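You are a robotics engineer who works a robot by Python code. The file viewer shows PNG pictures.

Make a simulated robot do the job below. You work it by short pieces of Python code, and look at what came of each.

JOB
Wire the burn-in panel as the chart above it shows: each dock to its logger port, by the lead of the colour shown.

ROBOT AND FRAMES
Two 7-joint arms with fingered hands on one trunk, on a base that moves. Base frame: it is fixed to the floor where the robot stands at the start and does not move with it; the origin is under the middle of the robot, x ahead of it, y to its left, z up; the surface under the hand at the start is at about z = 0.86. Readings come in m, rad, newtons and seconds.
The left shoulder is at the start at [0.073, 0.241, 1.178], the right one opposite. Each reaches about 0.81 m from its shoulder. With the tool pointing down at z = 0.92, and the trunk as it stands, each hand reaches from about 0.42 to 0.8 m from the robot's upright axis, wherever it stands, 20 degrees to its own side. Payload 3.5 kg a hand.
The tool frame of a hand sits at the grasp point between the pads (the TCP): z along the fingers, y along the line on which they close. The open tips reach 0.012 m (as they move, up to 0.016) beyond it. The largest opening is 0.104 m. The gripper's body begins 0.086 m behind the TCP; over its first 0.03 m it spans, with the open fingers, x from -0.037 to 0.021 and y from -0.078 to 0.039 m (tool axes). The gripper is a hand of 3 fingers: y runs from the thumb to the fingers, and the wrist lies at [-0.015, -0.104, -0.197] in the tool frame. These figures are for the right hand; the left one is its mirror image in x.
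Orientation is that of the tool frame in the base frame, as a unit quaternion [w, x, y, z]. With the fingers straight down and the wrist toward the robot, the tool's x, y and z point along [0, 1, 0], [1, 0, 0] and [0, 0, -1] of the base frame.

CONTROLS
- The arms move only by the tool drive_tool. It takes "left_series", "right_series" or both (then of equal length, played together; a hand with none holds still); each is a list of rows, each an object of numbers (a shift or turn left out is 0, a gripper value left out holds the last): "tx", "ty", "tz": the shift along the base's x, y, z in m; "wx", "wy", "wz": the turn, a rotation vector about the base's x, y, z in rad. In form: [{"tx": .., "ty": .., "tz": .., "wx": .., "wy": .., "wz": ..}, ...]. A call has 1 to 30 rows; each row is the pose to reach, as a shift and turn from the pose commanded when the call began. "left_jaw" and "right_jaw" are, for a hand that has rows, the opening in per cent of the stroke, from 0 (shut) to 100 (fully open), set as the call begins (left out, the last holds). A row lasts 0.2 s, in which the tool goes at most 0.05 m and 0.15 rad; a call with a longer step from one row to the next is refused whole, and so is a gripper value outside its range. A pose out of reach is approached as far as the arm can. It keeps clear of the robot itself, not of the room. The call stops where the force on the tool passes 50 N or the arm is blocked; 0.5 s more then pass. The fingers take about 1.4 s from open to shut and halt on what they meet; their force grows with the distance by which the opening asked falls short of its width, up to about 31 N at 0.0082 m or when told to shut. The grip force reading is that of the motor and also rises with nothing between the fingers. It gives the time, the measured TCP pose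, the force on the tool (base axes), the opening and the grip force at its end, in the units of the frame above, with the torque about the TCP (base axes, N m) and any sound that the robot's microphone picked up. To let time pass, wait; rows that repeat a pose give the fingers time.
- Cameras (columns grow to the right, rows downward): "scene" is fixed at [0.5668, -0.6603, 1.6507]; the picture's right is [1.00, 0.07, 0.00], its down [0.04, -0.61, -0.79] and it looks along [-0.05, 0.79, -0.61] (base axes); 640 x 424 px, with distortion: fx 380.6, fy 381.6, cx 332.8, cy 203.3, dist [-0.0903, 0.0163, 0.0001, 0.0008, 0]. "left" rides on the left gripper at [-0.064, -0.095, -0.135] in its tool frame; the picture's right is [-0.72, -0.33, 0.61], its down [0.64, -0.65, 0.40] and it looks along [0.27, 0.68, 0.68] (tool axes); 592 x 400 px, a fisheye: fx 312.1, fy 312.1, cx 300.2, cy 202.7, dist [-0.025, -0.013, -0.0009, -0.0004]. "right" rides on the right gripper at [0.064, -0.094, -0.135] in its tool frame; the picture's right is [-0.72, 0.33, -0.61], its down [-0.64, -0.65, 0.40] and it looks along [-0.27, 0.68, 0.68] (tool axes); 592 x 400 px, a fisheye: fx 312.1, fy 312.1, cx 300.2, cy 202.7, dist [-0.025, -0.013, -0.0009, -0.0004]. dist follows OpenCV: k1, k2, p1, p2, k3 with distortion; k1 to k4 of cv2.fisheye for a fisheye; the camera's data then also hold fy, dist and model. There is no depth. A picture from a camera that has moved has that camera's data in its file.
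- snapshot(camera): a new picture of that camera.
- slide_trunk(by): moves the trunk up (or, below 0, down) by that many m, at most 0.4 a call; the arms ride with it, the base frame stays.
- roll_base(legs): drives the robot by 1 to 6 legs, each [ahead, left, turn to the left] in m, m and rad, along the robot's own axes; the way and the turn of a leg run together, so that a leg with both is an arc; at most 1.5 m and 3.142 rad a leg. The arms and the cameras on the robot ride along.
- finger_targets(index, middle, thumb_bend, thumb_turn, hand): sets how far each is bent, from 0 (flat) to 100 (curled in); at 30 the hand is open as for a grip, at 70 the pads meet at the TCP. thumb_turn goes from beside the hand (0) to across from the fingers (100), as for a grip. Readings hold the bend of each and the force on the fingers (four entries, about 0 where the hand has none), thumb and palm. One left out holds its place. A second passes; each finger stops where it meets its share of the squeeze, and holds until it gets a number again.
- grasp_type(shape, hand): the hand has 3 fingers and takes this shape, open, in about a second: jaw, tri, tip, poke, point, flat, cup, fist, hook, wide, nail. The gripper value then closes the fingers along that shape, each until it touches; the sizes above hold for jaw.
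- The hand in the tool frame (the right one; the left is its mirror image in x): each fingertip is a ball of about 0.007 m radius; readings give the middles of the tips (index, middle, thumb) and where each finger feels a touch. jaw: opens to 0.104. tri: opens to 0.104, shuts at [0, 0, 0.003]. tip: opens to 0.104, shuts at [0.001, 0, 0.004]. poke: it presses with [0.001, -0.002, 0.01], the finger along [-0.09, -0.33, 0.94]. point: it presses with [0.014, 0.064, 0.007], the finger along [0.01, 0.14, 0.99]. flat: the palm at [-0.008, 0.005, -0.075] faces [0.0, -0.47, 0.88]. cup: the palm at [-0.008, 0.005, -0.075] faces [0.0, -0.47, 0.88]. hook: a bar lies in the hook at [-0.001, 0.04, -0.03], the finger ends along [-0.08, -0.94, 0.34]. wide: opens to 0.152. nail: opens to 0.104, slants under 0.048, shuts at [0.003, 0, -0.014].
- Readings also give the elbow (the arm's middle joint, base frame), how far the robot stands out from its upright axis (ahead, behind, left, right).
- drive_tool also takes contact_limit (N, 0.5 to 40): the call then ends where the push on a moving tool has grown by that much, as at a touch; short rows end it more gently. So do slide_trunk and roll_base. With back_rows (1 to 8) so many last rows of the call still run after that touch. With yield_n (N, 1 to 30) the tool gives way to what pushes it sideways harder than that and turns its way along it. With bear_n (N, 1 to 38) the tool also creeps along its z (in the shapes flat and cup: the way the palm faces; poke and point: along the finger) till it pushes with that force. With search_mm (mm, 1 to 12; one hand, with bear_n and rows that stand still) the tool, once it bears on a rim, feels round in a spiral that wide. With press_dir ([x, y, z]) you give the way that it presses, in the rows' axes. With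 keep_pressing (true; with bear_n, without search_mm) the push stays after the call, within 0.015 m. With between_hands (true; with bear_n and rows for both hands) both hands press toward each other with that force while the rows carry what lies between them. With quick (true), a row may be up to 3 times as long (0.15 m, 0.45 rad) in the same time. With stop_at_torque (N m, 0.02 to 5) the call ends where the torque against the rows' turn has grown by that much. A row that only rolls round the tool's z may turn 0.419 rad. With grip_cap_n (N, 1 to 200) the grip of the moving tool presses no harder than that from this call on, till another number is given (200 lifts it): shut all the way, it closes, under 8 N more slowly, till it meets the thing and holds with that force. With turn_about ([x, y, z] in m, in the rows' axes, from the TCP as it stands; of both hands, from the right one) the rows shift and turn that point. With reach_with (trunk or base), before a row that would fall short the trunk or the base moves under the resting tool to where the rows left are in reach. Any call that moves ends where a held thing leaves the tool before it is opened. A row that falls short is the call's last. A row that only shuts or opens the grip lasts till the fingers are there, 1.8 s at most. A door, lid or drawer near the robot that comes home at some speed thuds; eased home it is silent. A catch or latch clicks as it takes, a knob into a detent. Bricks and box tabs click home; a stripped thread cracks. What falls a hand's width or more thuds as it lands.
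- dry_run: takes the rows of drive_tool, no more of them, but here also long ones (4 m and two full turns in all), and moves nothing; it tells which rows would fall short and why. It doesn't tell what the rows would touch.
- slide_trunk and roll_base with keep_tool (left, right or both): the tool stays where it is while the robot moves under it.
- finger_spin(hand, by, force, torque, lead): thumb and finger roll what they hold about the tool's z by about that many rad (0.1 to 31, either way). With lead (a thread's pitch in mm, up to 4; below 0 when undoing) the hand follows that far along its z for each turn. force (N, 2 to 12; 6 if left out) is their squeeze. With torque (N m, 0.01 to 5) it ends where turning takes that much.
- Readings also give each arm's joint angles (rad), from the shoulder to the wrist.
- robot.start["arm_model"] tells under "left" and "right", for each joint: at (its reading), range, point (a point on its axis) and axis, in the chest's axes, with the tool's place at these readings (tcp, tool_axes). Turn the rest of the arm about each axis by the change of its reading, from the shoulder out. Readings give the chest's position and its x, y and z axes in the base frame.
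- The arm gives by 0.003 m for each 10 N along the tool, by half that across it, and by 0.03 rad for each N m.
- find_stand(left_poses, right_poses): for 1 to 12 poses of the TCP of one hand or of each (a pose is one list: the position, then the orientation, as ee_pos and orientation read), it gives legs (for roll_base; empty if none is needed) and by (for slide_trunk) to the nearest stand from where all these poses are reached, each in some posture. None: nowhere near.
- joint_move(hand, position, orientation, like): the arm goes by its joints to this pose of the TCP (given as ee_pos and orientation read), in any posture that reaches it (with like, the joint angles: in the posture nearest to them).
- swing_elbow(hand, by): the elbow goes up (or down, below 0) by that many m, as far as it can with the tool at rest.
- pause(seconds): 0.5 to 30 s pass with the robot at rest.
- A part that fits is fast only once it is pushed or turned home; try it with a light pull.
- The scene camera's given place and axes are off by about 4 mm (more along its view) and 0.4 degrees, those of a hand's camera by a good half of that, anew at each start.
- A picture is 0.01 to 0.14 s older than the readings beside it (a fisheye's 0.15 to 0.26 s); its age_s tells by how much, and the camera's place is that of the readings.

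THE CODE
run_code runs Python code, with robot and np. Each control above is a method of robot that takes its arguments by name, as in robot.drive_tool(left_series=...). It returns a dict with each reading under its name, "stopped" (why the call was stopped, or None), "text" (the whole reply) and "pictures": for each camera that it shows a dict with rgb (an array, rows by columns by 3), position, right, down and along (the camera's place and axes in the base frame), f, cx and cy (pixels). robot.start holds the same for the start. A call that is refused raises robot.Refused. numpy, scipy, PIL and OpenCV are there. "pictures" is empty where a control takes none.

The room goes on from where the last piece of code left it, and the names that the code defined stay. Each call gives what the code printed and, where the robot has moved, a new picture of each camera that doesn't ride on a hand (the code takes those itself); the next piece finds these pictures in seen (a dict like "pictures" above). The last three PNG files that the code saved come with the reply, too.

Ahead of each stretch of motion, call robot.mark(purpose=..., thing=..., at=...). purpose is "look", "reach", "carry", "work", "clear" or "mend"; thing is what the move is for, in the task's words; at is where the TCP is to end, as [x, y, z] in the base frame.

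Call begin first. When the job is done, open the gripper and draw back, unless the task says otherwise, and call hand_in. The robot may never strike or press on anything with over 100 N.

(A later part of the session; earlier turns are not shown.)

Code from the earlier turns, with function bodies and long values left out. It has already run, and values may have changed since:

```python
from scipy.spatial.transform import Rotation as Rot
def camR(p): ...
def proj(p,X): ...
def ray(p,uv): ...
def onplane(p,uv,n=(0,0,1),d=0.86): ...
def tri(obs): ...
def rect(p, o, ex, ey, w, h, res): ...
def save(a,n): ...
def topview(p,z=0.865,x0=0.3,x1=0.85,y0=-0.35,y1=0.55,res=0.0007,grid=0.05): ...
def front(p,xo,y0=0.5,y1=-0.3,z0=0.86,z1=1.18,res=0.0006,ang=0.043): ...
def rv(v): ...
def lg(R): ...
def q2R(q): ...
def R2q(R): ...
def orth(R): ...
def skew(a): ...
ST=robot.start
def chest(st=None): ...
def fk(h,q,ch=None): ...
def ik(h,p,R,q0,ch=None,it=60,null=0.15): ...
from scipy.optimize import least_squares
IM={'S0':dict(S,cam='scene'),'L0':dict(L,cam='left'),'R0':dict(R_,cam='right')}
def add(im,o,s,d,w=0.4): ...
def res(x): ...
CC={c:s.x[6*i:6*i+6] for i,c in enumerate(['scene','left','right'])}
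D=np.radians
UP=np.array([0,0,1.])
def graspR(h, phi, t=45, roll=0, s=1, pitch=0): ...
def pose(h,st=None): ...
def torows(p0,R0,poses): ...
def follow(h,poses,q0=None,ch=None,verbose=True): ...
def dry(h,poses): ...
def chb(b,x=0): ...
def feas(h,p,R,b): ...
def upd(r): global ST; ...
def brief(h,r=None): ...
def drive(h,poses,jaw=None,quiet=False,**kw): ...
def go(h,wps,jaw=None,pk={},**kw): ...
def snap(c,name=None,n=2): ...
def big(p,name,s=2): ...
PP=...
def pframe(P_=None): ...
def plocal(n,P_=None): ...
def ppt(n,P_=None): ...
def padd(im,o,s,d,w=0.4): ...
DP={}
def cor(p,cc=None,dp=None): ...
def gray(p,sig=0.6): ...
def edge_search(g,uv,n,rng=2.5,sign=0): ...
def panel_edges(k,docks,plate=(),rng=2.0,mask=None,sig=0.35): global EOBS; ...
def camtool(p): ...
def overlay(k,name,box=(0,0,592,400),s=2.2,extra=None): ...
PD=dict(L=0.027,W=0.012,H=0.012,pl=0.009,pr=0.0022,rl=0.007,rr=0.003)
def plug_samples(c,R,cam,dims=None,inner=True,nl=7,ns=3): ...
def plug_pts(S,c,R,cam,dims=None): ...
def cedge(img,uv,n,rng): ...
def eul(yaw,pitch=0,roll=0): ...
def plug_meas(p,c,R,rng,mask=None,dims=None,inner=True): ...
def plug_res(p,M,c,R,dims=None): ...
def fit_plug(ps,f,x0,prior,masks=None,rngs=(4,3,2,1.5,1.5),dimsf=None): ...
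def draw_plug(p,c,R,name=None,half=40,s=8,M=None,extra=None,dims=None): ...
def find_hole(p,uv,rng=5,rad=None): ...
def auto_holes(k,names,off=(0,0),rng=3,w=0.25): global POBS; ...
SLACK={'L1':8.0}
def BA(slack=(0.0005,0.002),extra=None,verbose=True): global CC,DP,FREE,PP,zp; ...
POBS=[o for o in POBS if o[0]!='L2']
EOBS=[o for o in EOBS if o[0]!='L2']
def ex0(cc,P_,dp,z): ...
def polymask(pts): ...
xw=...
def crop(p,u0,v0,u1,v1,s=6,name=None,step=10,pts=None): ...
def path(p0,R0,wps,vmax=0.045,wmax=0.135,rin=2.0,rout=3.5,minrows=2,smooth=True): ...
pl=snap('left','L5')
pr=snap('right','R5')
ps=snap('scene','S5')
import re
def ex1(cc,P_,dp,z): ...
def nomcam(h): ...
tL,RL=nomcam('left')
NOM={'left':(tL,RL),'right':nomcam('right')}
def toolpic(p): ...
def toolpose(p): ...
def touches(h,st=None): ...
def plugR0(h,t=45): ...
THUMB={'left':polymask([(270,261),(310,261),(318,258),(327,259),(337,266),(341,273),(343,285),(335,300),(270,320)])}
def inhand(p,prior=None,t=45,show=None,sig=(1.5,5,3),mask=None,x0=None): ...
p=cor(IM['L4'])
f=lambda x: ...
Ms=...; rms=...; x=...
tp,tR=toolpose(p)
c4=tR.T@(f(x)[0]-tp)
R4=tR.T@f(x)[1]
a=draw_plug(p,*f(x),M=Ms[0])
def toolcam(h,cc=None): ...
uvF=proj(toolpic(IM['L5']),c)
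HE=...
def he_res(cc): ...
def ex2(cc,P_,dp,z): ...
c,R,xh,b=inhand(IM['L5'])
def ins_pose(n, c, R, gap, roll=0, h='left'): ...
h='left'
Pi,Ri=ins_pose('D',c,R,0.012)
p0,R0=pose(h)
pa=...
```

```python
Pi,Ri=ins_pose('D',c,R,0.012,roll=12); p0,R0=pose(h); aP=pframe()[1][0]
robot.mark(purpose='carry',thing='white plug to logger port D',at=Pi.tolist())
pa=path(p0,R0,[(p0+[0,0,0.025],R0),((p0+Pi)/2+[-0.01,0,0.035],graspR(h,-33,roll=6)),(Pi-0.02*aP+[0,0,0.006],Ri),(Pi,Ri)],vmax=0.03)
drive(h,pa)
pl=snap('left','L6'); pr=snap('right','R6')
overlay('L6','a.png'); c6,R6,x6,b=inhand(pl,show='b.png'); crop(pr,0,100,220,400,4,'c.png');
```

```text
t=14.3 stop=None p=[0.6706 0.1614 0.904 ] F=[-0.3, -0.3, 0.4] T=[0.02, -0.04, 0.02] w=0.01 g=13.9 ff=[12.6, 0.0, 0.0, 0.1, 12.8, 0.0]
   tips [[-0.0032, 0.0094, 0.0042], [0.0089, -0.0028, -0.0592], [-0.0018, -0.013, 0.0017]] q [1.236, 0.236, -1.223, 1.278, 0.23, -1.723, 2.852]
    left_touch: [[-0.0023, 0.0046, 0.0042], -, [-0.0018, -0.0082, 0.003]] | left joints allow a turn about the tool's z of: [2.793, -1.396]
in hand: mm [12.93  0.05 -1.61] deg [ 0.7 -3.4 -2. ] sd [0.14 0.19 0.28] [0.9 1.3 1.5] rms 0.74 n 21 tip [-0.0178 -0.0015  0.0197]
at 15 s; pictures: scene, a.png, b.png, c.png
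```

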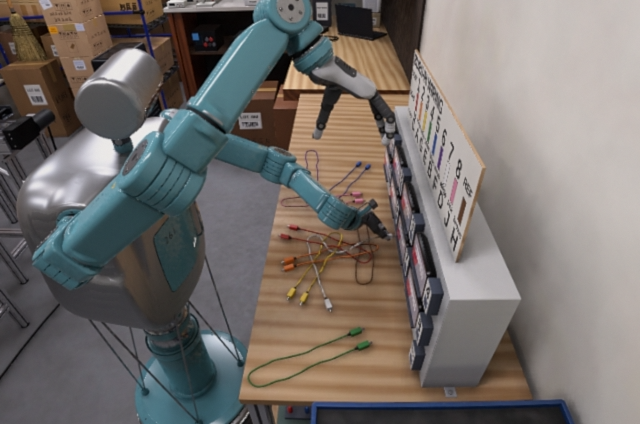

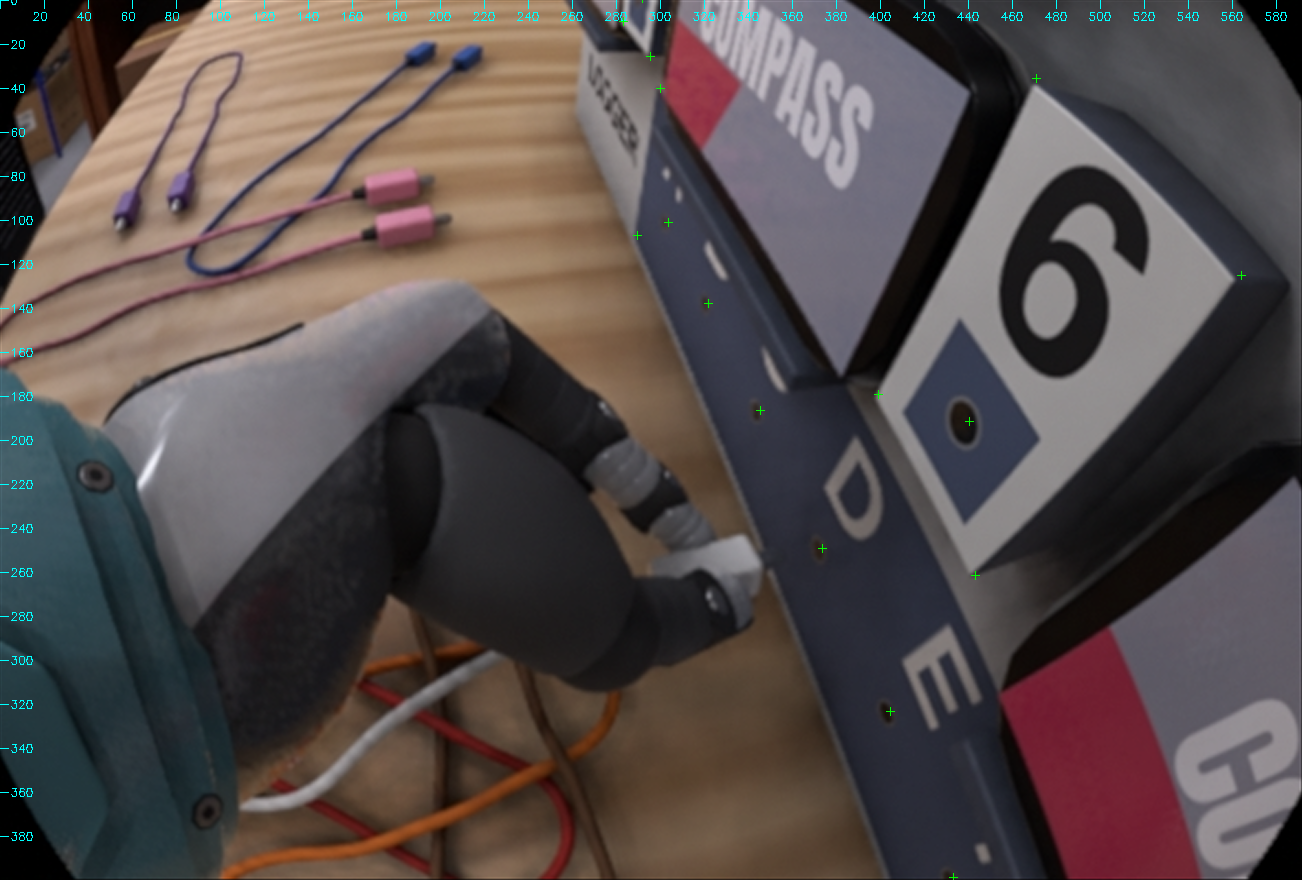

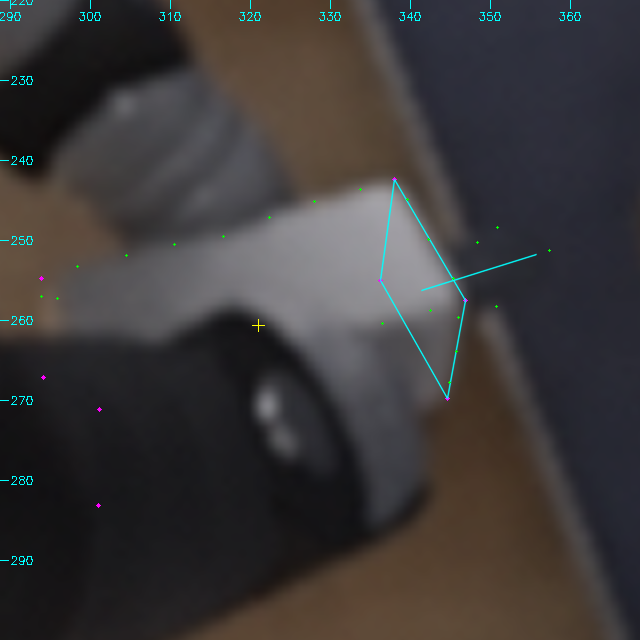

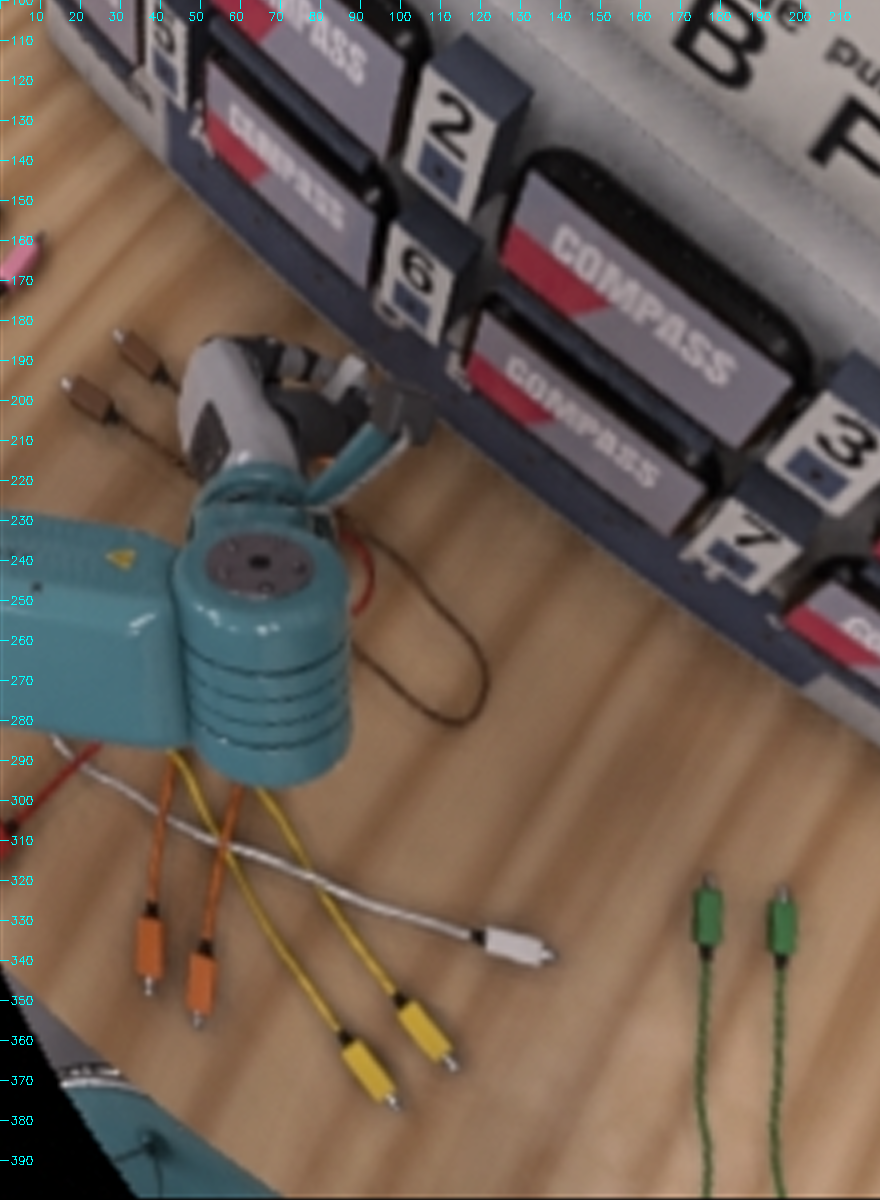

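```python
print(auto_holes('L6',list('ABCDE')+['6'],rng=4))
BA(extra=ex2,verbose=False); print(len(panel_edges('L6',['6'],rng=3.5))); BA(extra=ex2)
def enh(p,gam=0.6,gain=1.0):
    return dict(p,rgb=np.clip(255*gain*(p['rgb']/255.)**gam,0,255).astype(np.uint8))
def report(p,n,c,R,name=None):
    O,A=pframe(); pc=cor(p); tp,tR=toolpose(pc); tip=tp+tR@(c+R[:,0]*PD['pl']); a=A@tR@R[:,0]
    e=A@(tip-ppt(n)); print('tip - socket (a,l,up) mm',np.round(e*1e3,2),'yaw,elev deg',np.round(np.degrees(a[1:]),1),'| vision tool - reading mm',np.round((tp-np.array(p['st'][p['cam']+'_ee_pos']))*1e3,1))
    if name:
        m=proj(pc,ppt(n)-A[0]*0.017); ex=[ppt(n)-A[0]*k for k in(0,0.005,0.01,0.015,0.02)]
        b=draw_plug(enh(pc),tp+tR@c,tR@R,name,half=50,s=8,extra=ex)
    return e,a,tp,tR
c6,R6,x6,b=inhand(pl)
e,a,tp,tR=report(pl,'D',c6,R6,'a.png'); crop(enh(pl,0.5),290,215,390,290,10,'b.png');
```

```text
[('A', array([-1.5,  0.1]), 11), ('B', array([-1.7, -0.3]), 18), ('C', array([-1.6,  0.8]), 21), ('D', array([-1.7,  0.9]), 11), ('E', array([-2. ,  0.8]), 30), ('6', array([-2.2,  2.7]), 50)]
20
L0 [(38, 0.53), (24, 0.86), (80, 0.89)] [0.0003 0.0001 0.0002 0.     0.0001 0.0007]
L1 [(8, 0.62), (64, 0.72), (103, 0.77)] [-0.0031 -0.0046 -0.0041 -0.0075 -0.0004  0.0119]
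L3 [(6, 0.33), (26, 0.39), (57, 0.51)] [-0.0004  0.0004 -0.0001 -0.0008 -0.001   0.0002]
L4 [(24, 0.24)] [ 0.0001 -0.0004  0.0003  0.0003 -0.002  -0.    ]
L5 [(24, 0.46), (37, 0.57)] [-0.     -0.0004  0.      0.0011 -0.0016  0.0004]
L6 [(12, 2.17), (20, 0.99)] [ 0.0001 -0.0001 -0.0001  0.0005  0.002  -0.0002]
R0 [(38, 0.55), (12, 0.89), (79, 0.73)] [ 0.0002  0.0003 -0.0001 -0.0003 -0.0001  0.0002]
S0 [(44, 0.67)] None
scene [ 0.0011  0.0026 -0.0078 -0.0045  0.0045 -0.0034] +- [0.0023 0.0024 0.0027 0.002  0.002  0.0028]
left [-0.0009  0.0017  0.0003 -0.0006 -0.0023  0.0033] +- [0.0005 0.0004 0.0008 0.0013 0.0013 0.0014]
right [ 0.0021  0.0034 -0.0029 -0.0007 -0.0003  0.0004] +- [0.0009 0.0009 0.0012 0.0021 0.0021 0.0019]
zp 0.8668 +- 0.0006 Ox=0.7119(0.6) Oy=0.1125(0.5) Oz=0.8997(0.8) psi=0.0588(1.6) pL=0.0500(0.0) l2=0.0250(0.1) pD=0.1801(0.1) zb=0.0946(0.1) zt=0.1947(0.2) zr=-0.0002(0.1) lr=-0.3351(0.2) dp=0.0214(0.2) hw=0.0179(0.0) ht=0.0462(0.1) hb=-0.0153(0.1) hs=0.0107(0.0) pl=0.2336(0.6) pr=-0.2343(0.4) pt=0.0455(0.4) pb=-0.0318(0.6)
in hand: mm [13.19  0.04 -1.66] deg [ 0.6 -3.5 -2. ] sd [0.14 0.19 0.28] [0.9 1.3 1.5] rms 0.73 n 21 tip [-0.018  -0.0016  0.0199]
tip - socket (a,l,up) mm [-12.48  -0.17   3.65] yaw,elev deg [2.5 3.5] | vision tool - reading mm [-0.9 -0.3  0.3]
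at 15 s; pictures: a.png, b.png
```

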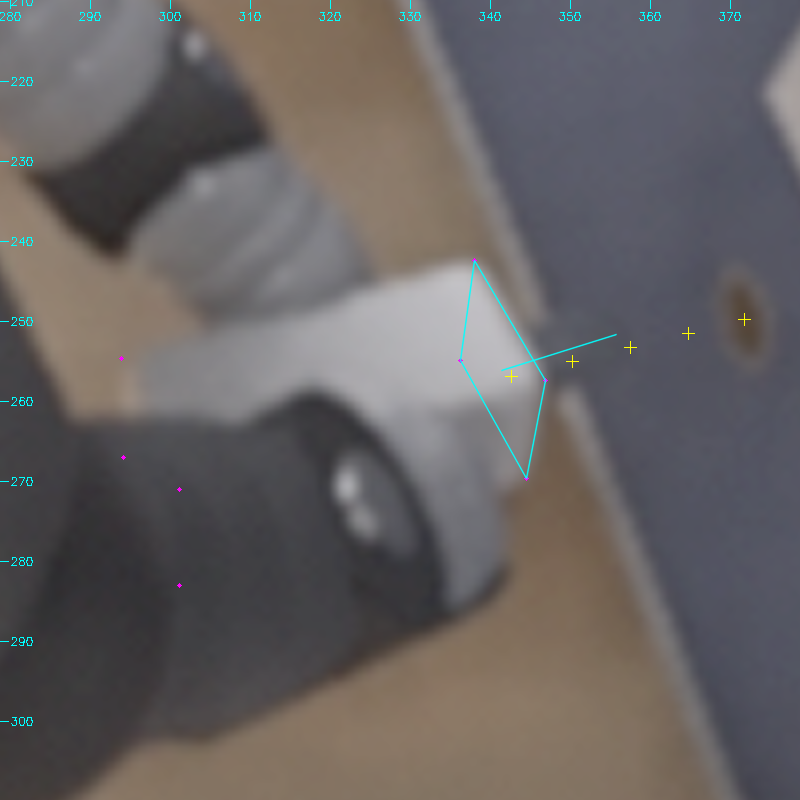

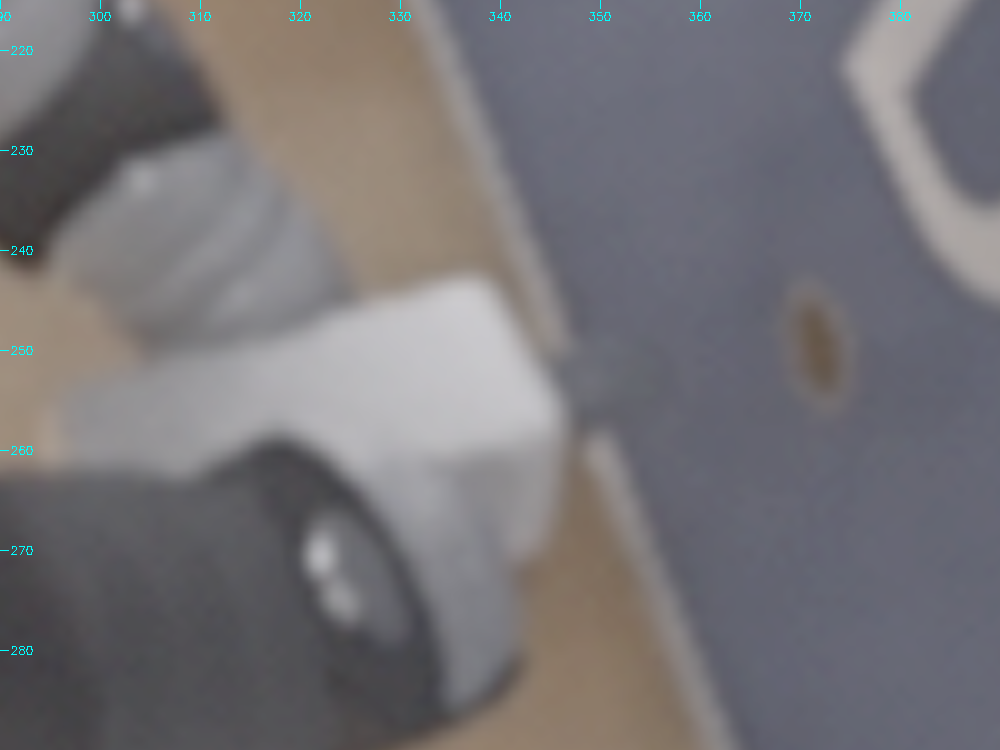

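```python
def aligned(p,n,c,R,gap,ang=1.0):
    # robot-frame tool pose that puts the pin's end `gap` before socket n, from picture p (taken at the present pose)
    h=p['cam']; O,A=pframe(); tp,tR=toolpose(cor(p)); p0,R0=pose(h)
    tipT=c+R[:,0]*PD['pl']; a=tR@R[:,0]; w=np.cross(a,A[0]); dR=rv(w*ang)
    dp=(ppt(n)-A[0]*gap-dR@tR@tipT)-tp
    return p0+dp,dR@R0
def state(h):
    O,A=pframe(); return A@(pose(h)[0]-O),A@np.array(ST[h+'_contact_force'])
aP=pframe()[1][0]
Pa,Ra=aligned(pl,'D',c6,R6,0.003); Pz=Pa+0.003*aP
robot.mark(purpose='work',thing='white plug into logger port D',at=(Pz+0.0095*aP).tolist())
p0,R0=pose(h)
pa=path(p0,R0,[(Pa,Ra)],vmax=0.0035,wmax=0.03,rin=0,rout=0)+[(Pa+aP*0.0015*i,Ra) for i in range(1,11)]
drive(h,pa,contact_limit=3)
print('depth',(pose(h)[0]-Pz)@pframe()[1].T)
pl=snap('left','L7'); crop(enh(pl,0.6),290,215,390,290,10,'b.png');
```

```text
t=17.6 stop=stopped in row 8 (left hand): the force on the tool changed by as much as was asked; the commanded pose now lies on the row's line, as far along as the tool got p=[0.685  0.1638 0.9039] F=[0.6, -1.0, 0.7] T=[-0.04, 0.0, -0.01] w=0.0093 g=21.5 ff=[18.6, 0.0, 0.0, 0.1, 19.0, 0.0]
   tips [[-0.0025, 0.0094, 0.0041], [0.0089, -0.0028, -0.0592], [-0.0014, -0.0119, 0.0023]] q [1.265, 0.215, -1.201, 1.183, 0.279, -1.663, 2.751]
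    left_touch: [[-0.0023, 0.0045, 0.0033], -, [-0.0015, -0.0082, 0.0037]] | left joints allow a turn about the tool's z of: [2.618, -1.396] | stopped in row 8 (left hand): the force on the tool changed by as much as was asked; the commanded pose now lies on the row's line, as far along as the tool got
depth [0.0019 0.0002 0.0019]
at 18 s; pictures: scene, b.png
```

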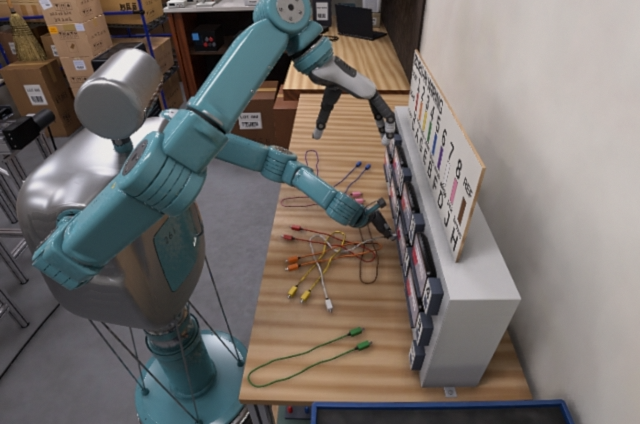

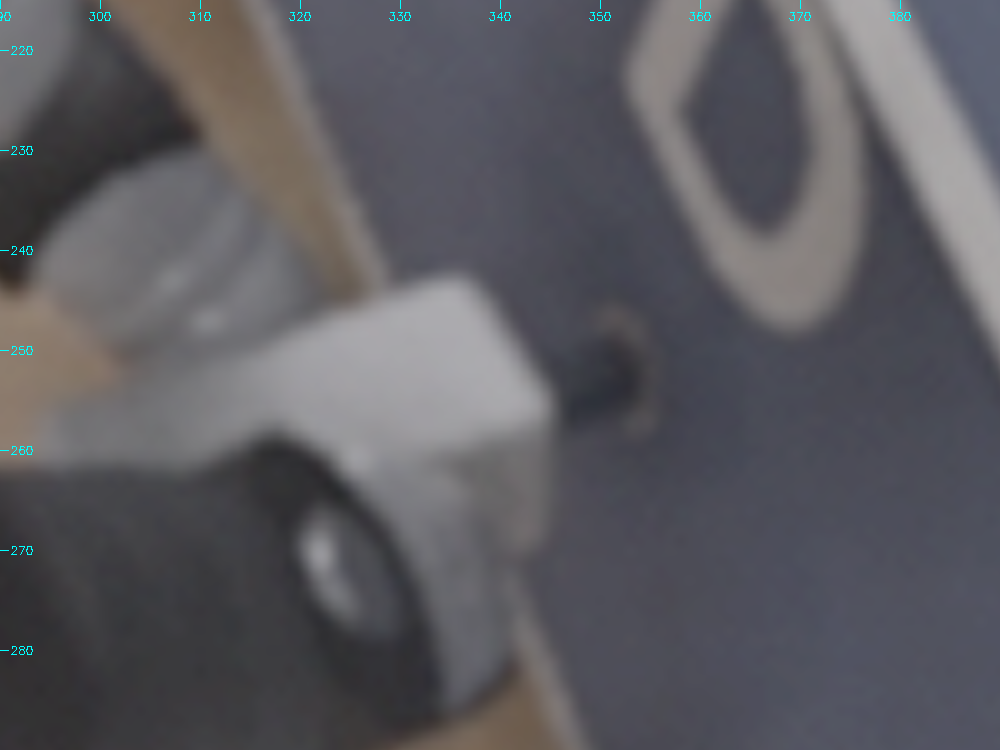

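```python
def pnp(k,holes,docks,rng=4,sl=(0.001,0.003),verbose=True):
    # register one picture to the fixed panel model
    global POBS,EOBS
    for it in range(2):
        o=auto_holes(k,holes,rng=rng if it==0 else 2); 
        if it or not holes: panel_edges(k,docks,rng=2.5 if holes else rng)
        b=[o for o in POBS if o[0]==k]; e=[o for o in EOBS if o[0]==k]
        Xb=np.array([ppt(o[1]) for o in b]).reshape(-1,3); ub=np.array([o[2] for o in b]).reshape(-1,2)
        Xe=np.array([ppt(o[1])*(1-o[3])+ppt(o[2])*o[3] for o in e]).reshape(-1,3); ue=np.array([o[4] for o in e]).reshape(-1,2); ne=np.array([o[5] for o in e]).reshape(-1,2)
        rob=lambda a: a/(1+(a/2)**2)**0.42
        def res(x):
            p=cor(IM[k],None,{k:x}); r=[x/np.repeat(sl,3)]
            if len(b): r.append(rob(((proj(p,Xb)-ub)/0.3).ravel()))
            if len(e): r.append(rob(((proj(p,Xe)-ue)*ne).sum(1)/0.4))
            return np.concatenate(r)
        s=least_squares(res,DP.get(k,np.zeros(6)),x_scale=0.001); DP[k]=s.x
    if verbose: print('pnp',k,'holes',[(o[1],np.round(proj(cor(IM[k]),ppt(o[1]))-o[2],1).tolist()) for o in b],'edges',len(e),'rms %.2f'%np.sqrt(np.mean(s.fun**2)),'slack',np.round(s.x*1e3,1))
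pnp('L7',list('ABCE'),['6'])
c7,R7,x7,b=inhand(pl,sig=(1.5,8,3))
e,a,tp,tR=report(pl,'D',c7,R7,'a.png'); print(np.degrees(lg(pose(h)[1]@Ra.T)))
save(b,'b.png'); overlay('L7','c.png')
```

```text
pnp L7 holes [('A', [-0.6, 1.1]), ('B', [-2.7, -1.0]), ('E', [0.2, 0.1])] edges 15 rms 1.07 slack [-0.6 -0.5 -1.7 -0.5 -2.8 -3.9]
in hand: mm [12.92  0.08 -1.79] deg [ 1.9 -4.4 -4.3] sd [0.17 0.2  0.29] [1.  1.5 1.5] rms 1.06 n 21 tip [-0.0177 -0.0012  0.0195]
tip - socket (a,l,up) mm [1.06 0.01 0.51] yaw,elev deg [1.9 0.4] | vision tool - reading mm [-1.2 -1.1 -1.1]
[ 0.1438 -0.035   0.1942]
at 18 s; pictures: a.png, b.png, c.png
```

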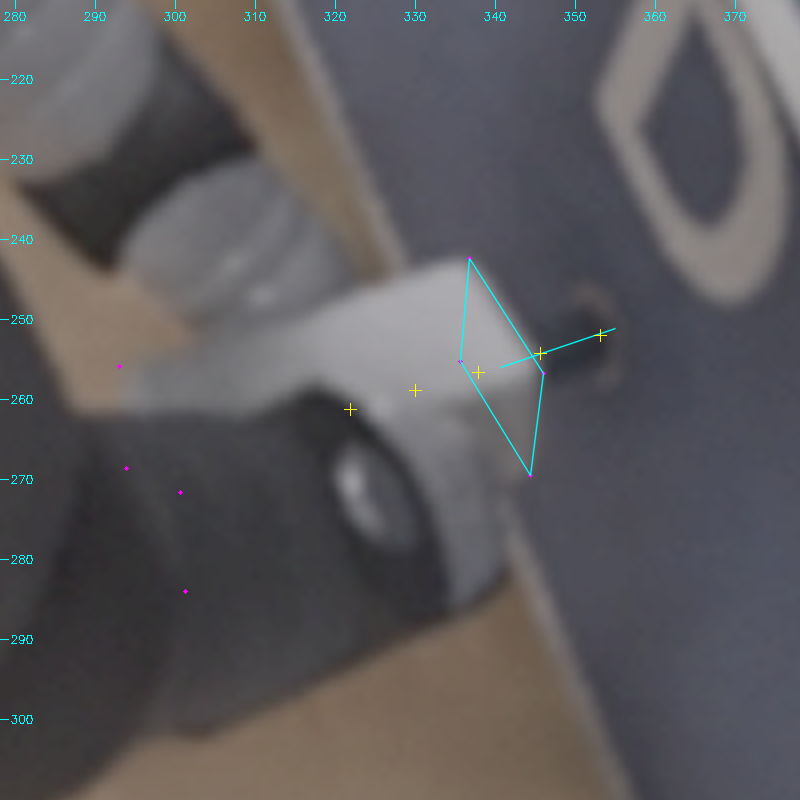

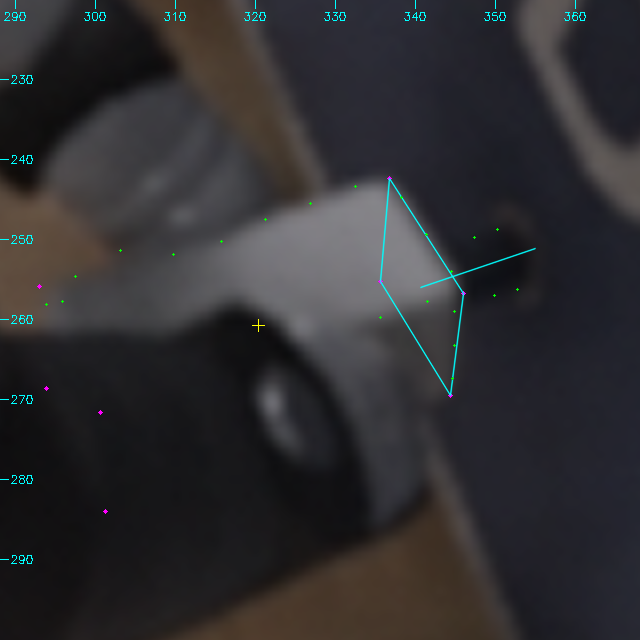

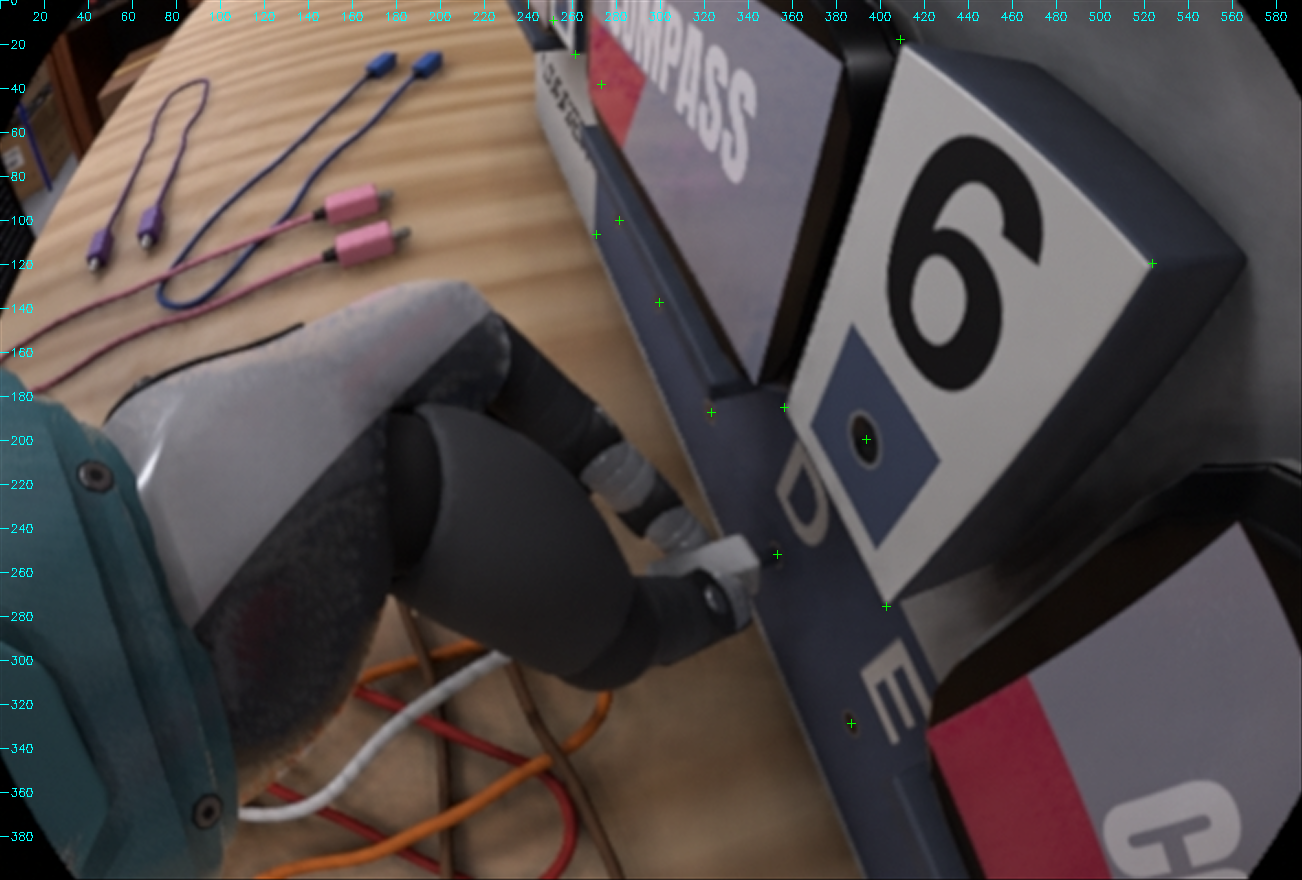

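```python
p0,R0=pose(h)
pa=[(p0+aP*0.0012*i-UP*0.0005*min(i,2)/2,R0) for i in range(1,12)]
drive(h,pa,contact_limit=12)
print('depth',(pose(h)[0]-Pz)@pframe()[1].T)
pl=snap('left','L8'); crop(enh(pl,0.6),280,215,380,290,10,'b.png');
```

```text
t=20.6 stop=stopped in row 8 (left hand): the force on the tool changed by as much as was asked; the commanded pose now lies on the row's line, as far along as the tool got p=[0.6876 0.1638 0.9013] F=[-4.6, 0.8, 2.0] T=[-0.02, -0.04, -0.03] w=0.0074 g=30.6 ff=[29.7, 0.1, 0.1, 0.0, 30.6, 0.0]
   tips [[-0.0013, 0.0096, 0.0049], [0.0089, -0.0028, -0.0592], [-0.0012, -0.0111, 0.0023]] q [1.265, 0.206, -1.196, 1.157, 0.274, -1.649, 2.742]
    left_touch: [[-0.0013, 0.0059, 0.0035], -, [-0.001, -0.0072, 0.0016]] | left joints allow a turn about the tool's z of: [2.618, -1.396] | stopped in row 8 (left hand): the force on the tool changed by as much as was asked; the commanded pose now lies on the row's line, as far along as the tool got
depth [ 0.0044  0.     -0.0007]
at 21 s; pictures: scene, b.png
```

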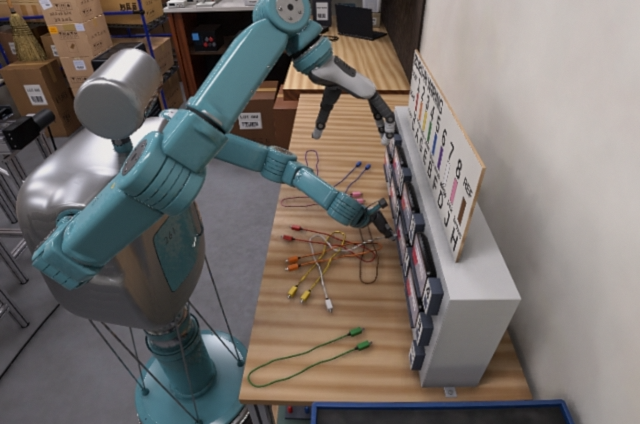

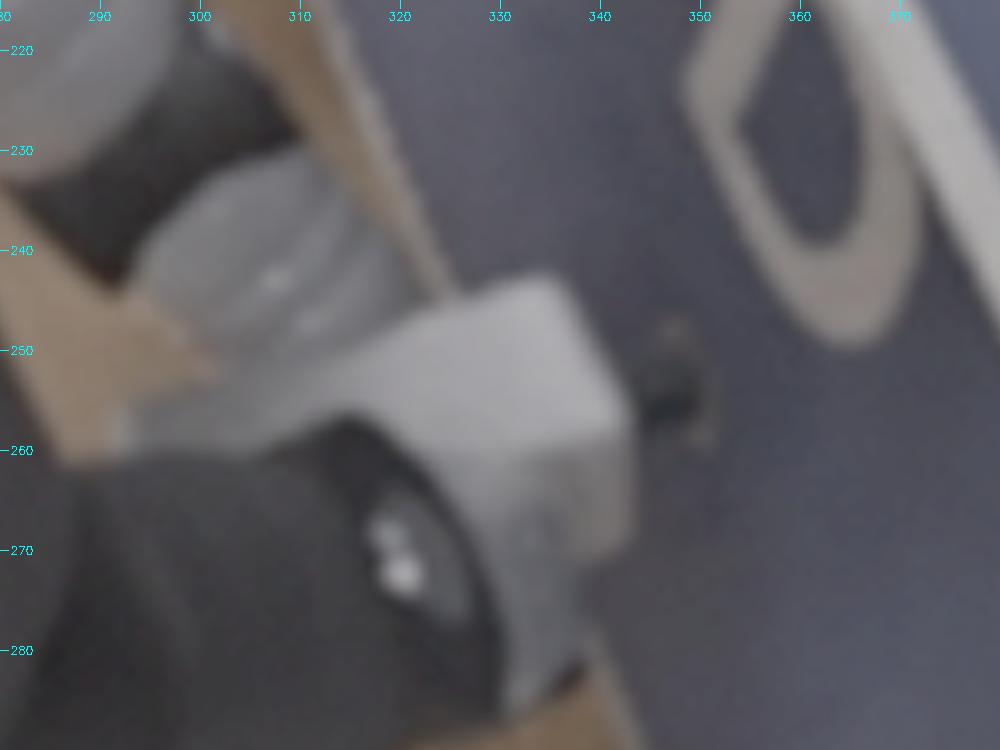

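```python
DP['L8']=DP['L7'].copy()
pnp('L8',list('CE'),['6'],rng=3)
c8,R8,x8,b=inhand(pl,sig=(3,10,5),prior=x7[3:])
e,a,tp,tR=report(pl,'D',c8,R8,'a.png'); print(np.degrees(lg(pose(h)[1]@Ra.T)))
pr=snap('right','R8'); ps=snap('scene','S8')
save(np.hstack([crop(enh(pr),60,165,120,225,10),crop(enh(ps),360,205,420,265,10)]),'b.png'); overlay('L8','c.png')
```

```text
pnp L8 holes [('E', [-0.2, -0.0])] edges 20 rms 0.72 slack [ 1.6  0.2 -0.1 -0.1  1.6 -0.7]
in hand: mm [13.23  0.01 -3.19] deg [-0.9 -7.9 -5.6] sd [0.14 0.2  0.28] [1.1 1.6 1.7] rms 0.83 n 19 tip [-0.0174 -0.0013  0.0188]
tip - socket (a,l,up) mm [3.65 0.29 0.17] yaw,elev deg [-0.3  4.5] | vision tool - reading mm [-0.6 -0.5  0.8]
[ 0.1438 -0.035   0.1942]
at 21 s; pictures: a.png, b.png, c.png
```

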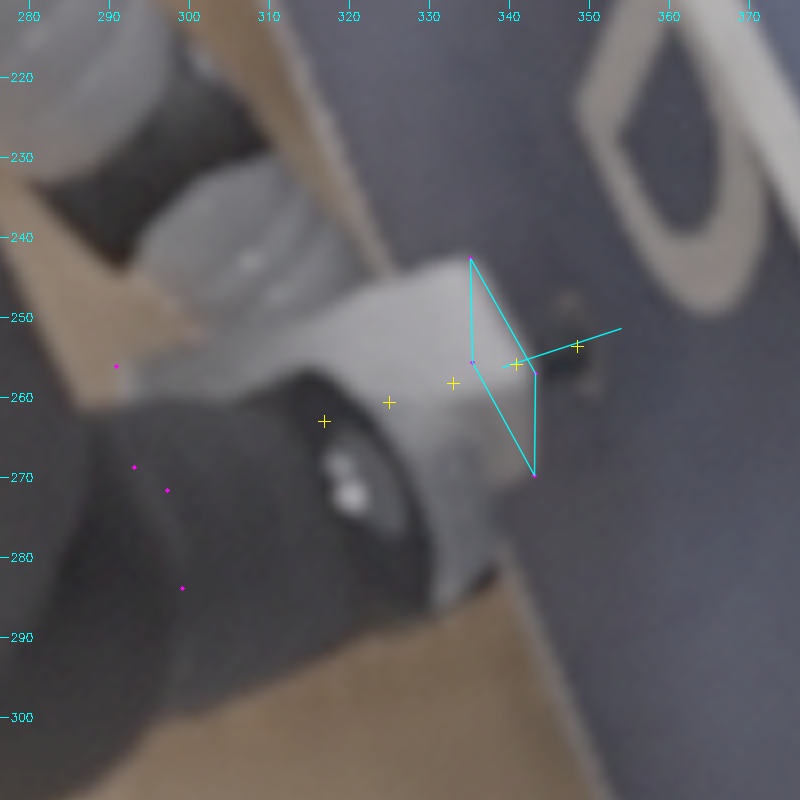

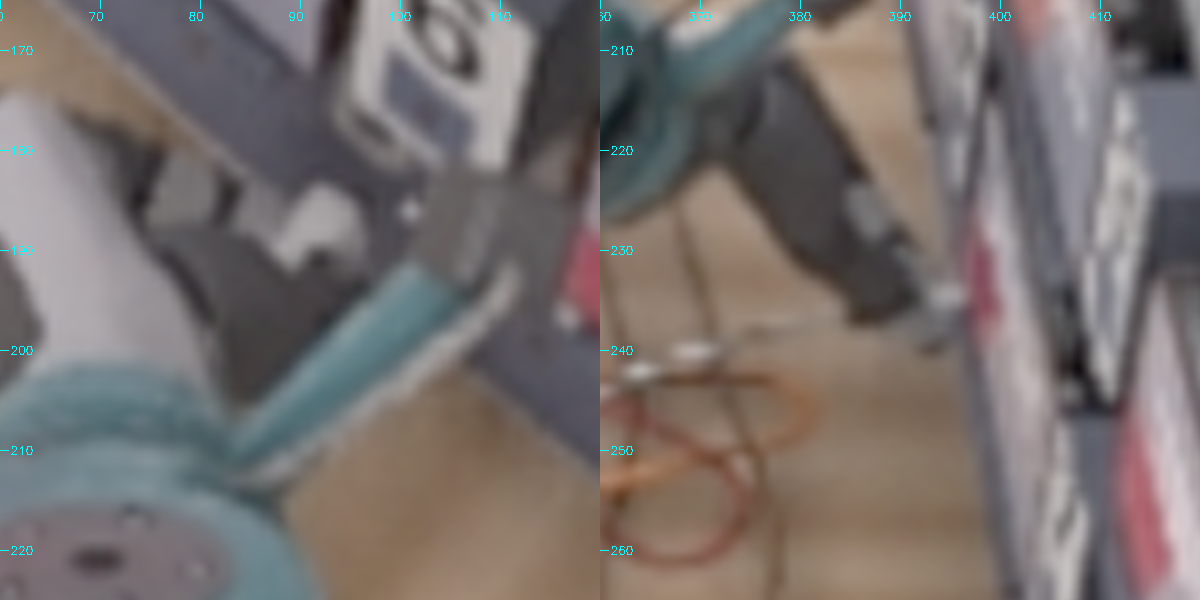

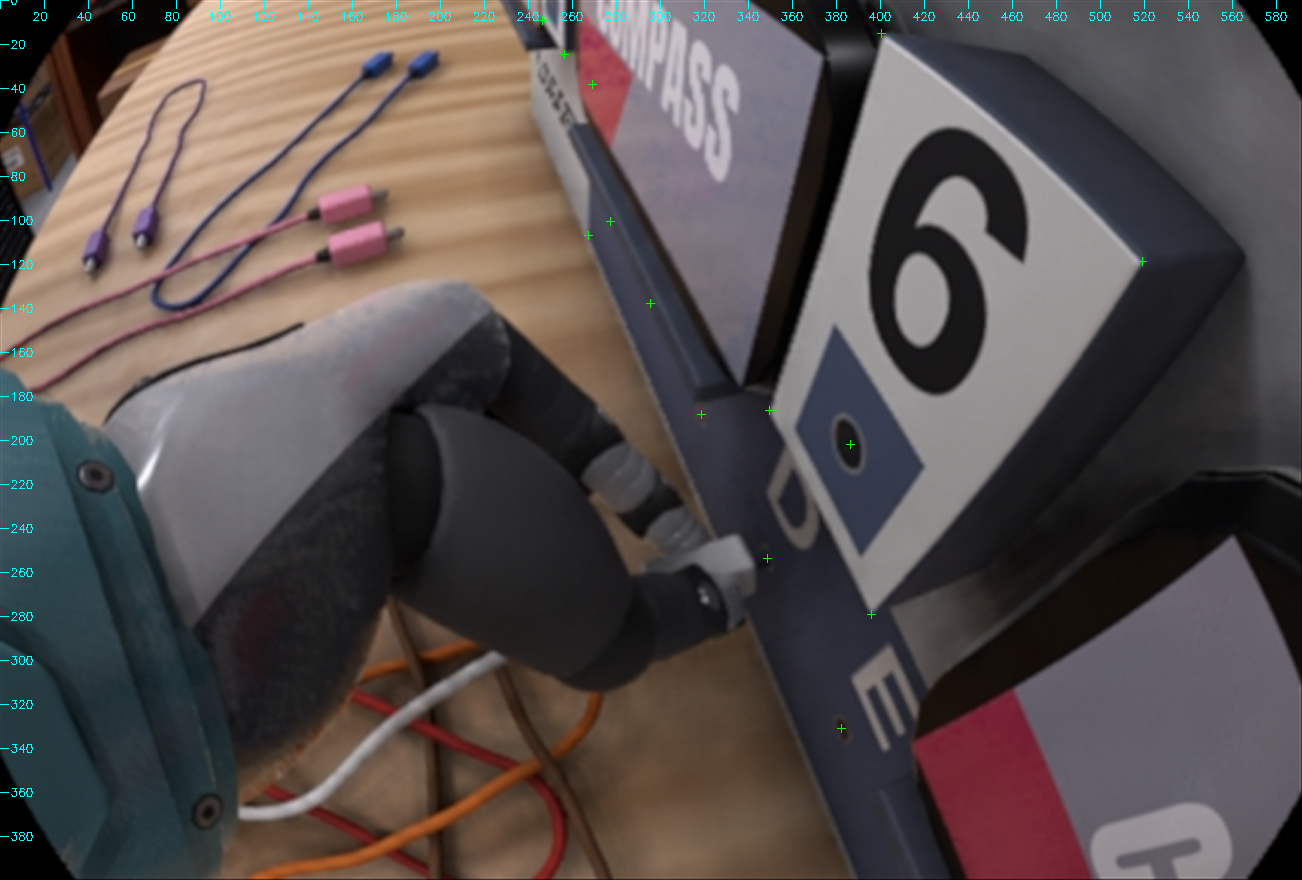

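```python
p0,R0=pose(h)
pa=[(p0+UP*0.0015*min(i,2)/2,R0) for i in range(1,9)]
drive(h,pa,bear_n=14,press_dir=aP.tolist())
print('depth',(pose(h)[0]-Pz)@pframe()[1].T)
pl=snap('left','L9'); DP['L9']=DP['L8'].copy()
pnp('L9',list('E'),['6'],rng=3)
c9,R9,x9,b=inhand(pl,sig=(3,10,5),prior=x8[3:])
e,a,tp,tR=report(pl,'D',c9,R9,'a.png')
crop(enh(pl,0.6),280,215,380,290,10,'b.png');
```

```text
t=22.4 stop=None p=[0.6887 0.1633 0.9035] F=[-13.3, -1.5, 1.5] T=[-0.01, 0.03, 0.01] w=0.0074 g=31.2 ff=[30.0, 0.1, 0.1, 0.1, 31.8, 0.1]
   tips [[-0.0013, 0.0096, 0.0049], [0.0089, -0.0028, -0.0592], [-0.0002, -0.011, 0.0025]] q [1.271, 0.199, -1.192, 1.138, 0.278, -1.644, 2.733]
    left_mean force: [-11.96, -1.23, 1.39] | left_touch: [[-0.001, 0.0054, 0.0031], -, [0.0, -0.0072, 0.0022]] | right_mean force: [-0.11, 0.05, 0.03] | left joints allow a turn about the tool's z of: [2.618, -1.222]
depth [ 0.0055 -0.0005  0.0015]
pnp L9 holes [('E', [-0.2, 0.1])] edges 17 rms 0.90 slack [ 0.7  0.4 -2.4  0.1  1.3 -1.3]
in hand: mm [12.73  0.04 -2.48] deg [-2.3 -6.4 -5.2] sd [0.12 0.2  0.27] [1.2 1.6 1.8] rms 0.84 n 19 tip [-0.0163 -0.002   0.0184]
tip - socket (a,l,up) mm [ 4.   -0.06  0.82] yaw,elev deg [-1.8  3.1] | vision tool - reading mm [-0.3  0.4 -0.3]
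at 22 s; pictures: scene, a.png, b.png
```

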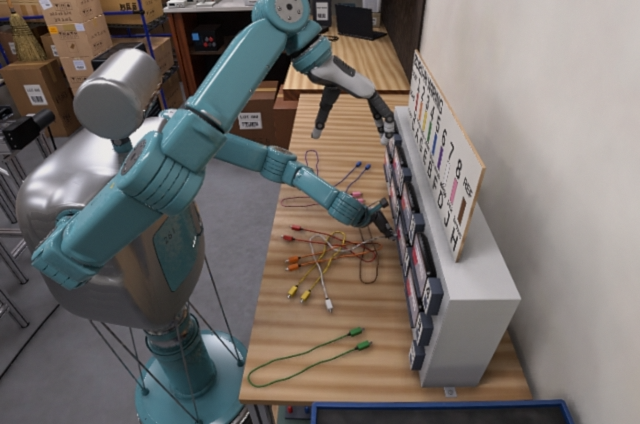

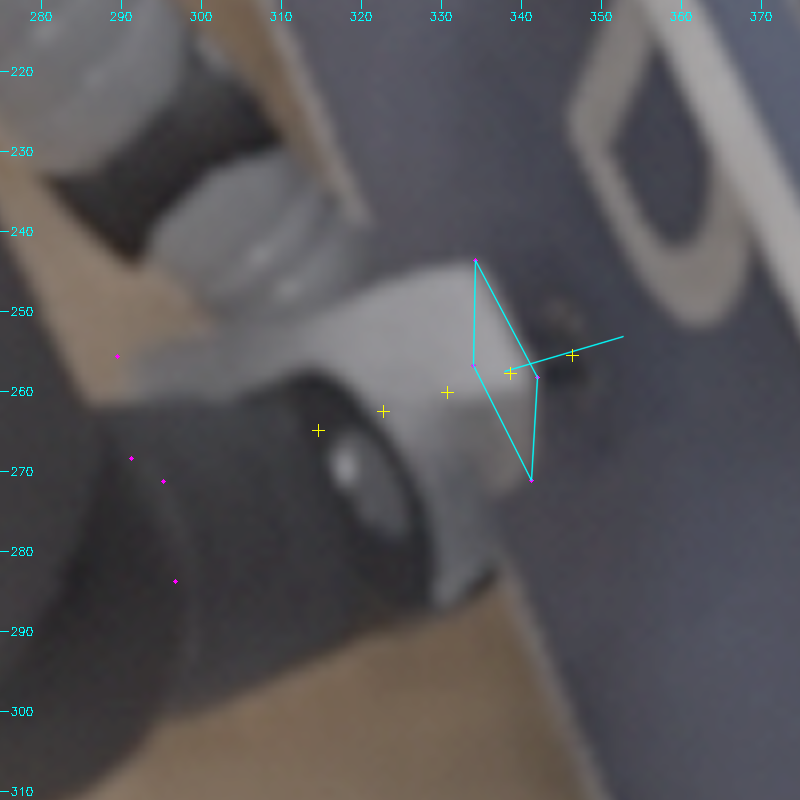

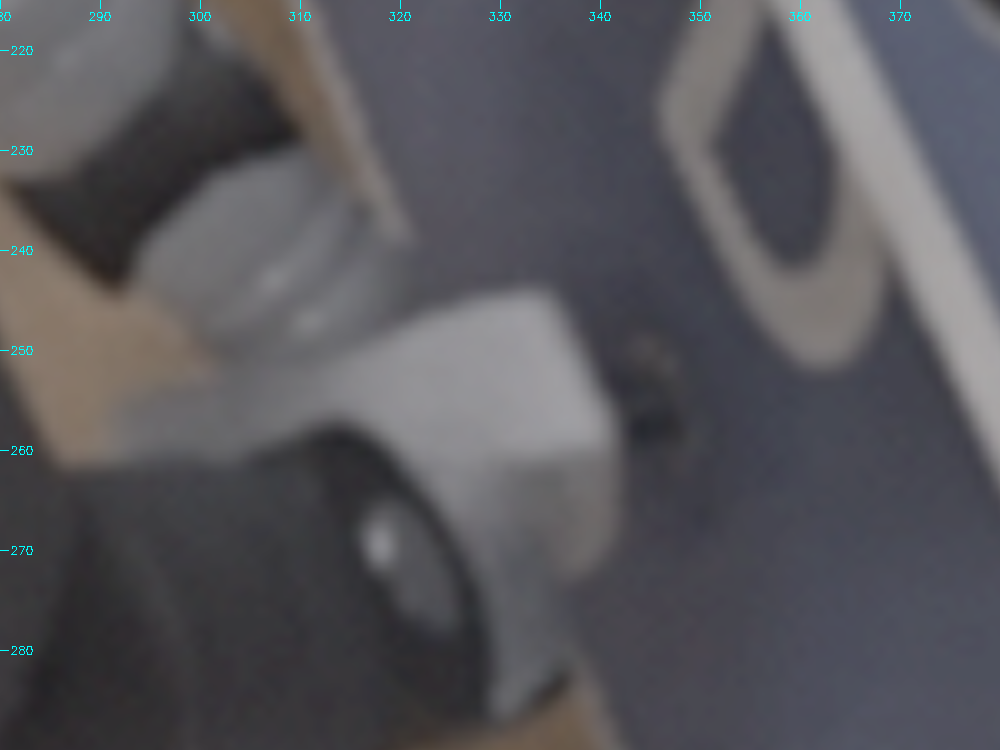

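```python
p0,R0=pose(h); lP=pframe()[1][1]
pa=[(p0+(UP*0.0008-lP*0.0003)*min(i,2)/2,R0) for i in range(1,7)]
drive(h,pa,bear_n=20,press_dir=aP.tolist())
print('depth',(pose(h)[0]-Pz)@pframe()[1].T)
pl=snap('left','L10'); DP['L10']=DP['L9'].copy()
pnp('L10',list('E'),['6'],rng=3)
c10,R10,x10,b=inhand(pl,sig=(3,10,5),prior=x9[3:])
e,a,tp,tR=report(pl,'D',c10,R10,'a.png')
crop(enh(pl,0.6),280,215,380,290,10,'b.png');
```

```text
t=23.9 stop=None p=[0.691  0.1652 0.9033] F=[-16.3, 0.3, 3.0] T=[-0.04, 0.02, 0.04] w=0.0073 g=31.0 ff=[29.8, 0.0, 0.1, 0.0, 32.7, 0.0]
   tips [[-0.0008, 0.0108, 0.0047], [0.0089, -0.0028, -0.0592], [0.0025, -0.0107, 0.0023]] q [1.276, 0.192, -1.189, 1.117, 0.279, -1.637, 2.723]
    left_mean force: [-17.44, -1.2, 1.84] | left_touch: [[-0.0011, 0.0066, 0.0035], -, [0.0022, -0.0071, 0.0017]] | right_mean force: [-0.42, -0.36, 0.04] | left joints allow a turn about the tool's z of: [2.618, -1.047]
depth [0.0079 0.0012 0.0013]
pnp L10 holes [('E', [-0.2, 0.0])] edges 17 rms 0.76 slack [-1.3  0.8 -1.2  0.7 -1.  -0.8]
in hand: mm [12.3  -0.02 -2.81] deg [-3.4 -4.7 -2.2] sd [0.13 0.2  0.29] [1.5 2.1 2.2] rms 0.93 n 18 tip [-0.0142 -0.0017  0.0188]
tip - socket (a,l,up) mm [ 4.6   0.49 -0.2 ] yaw,elev deg [-3.2  1.4] | vision tool - reading mm [-0.7 -0.8  0.6]
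at 24 s; pictures: scene, a.png, b.png
```

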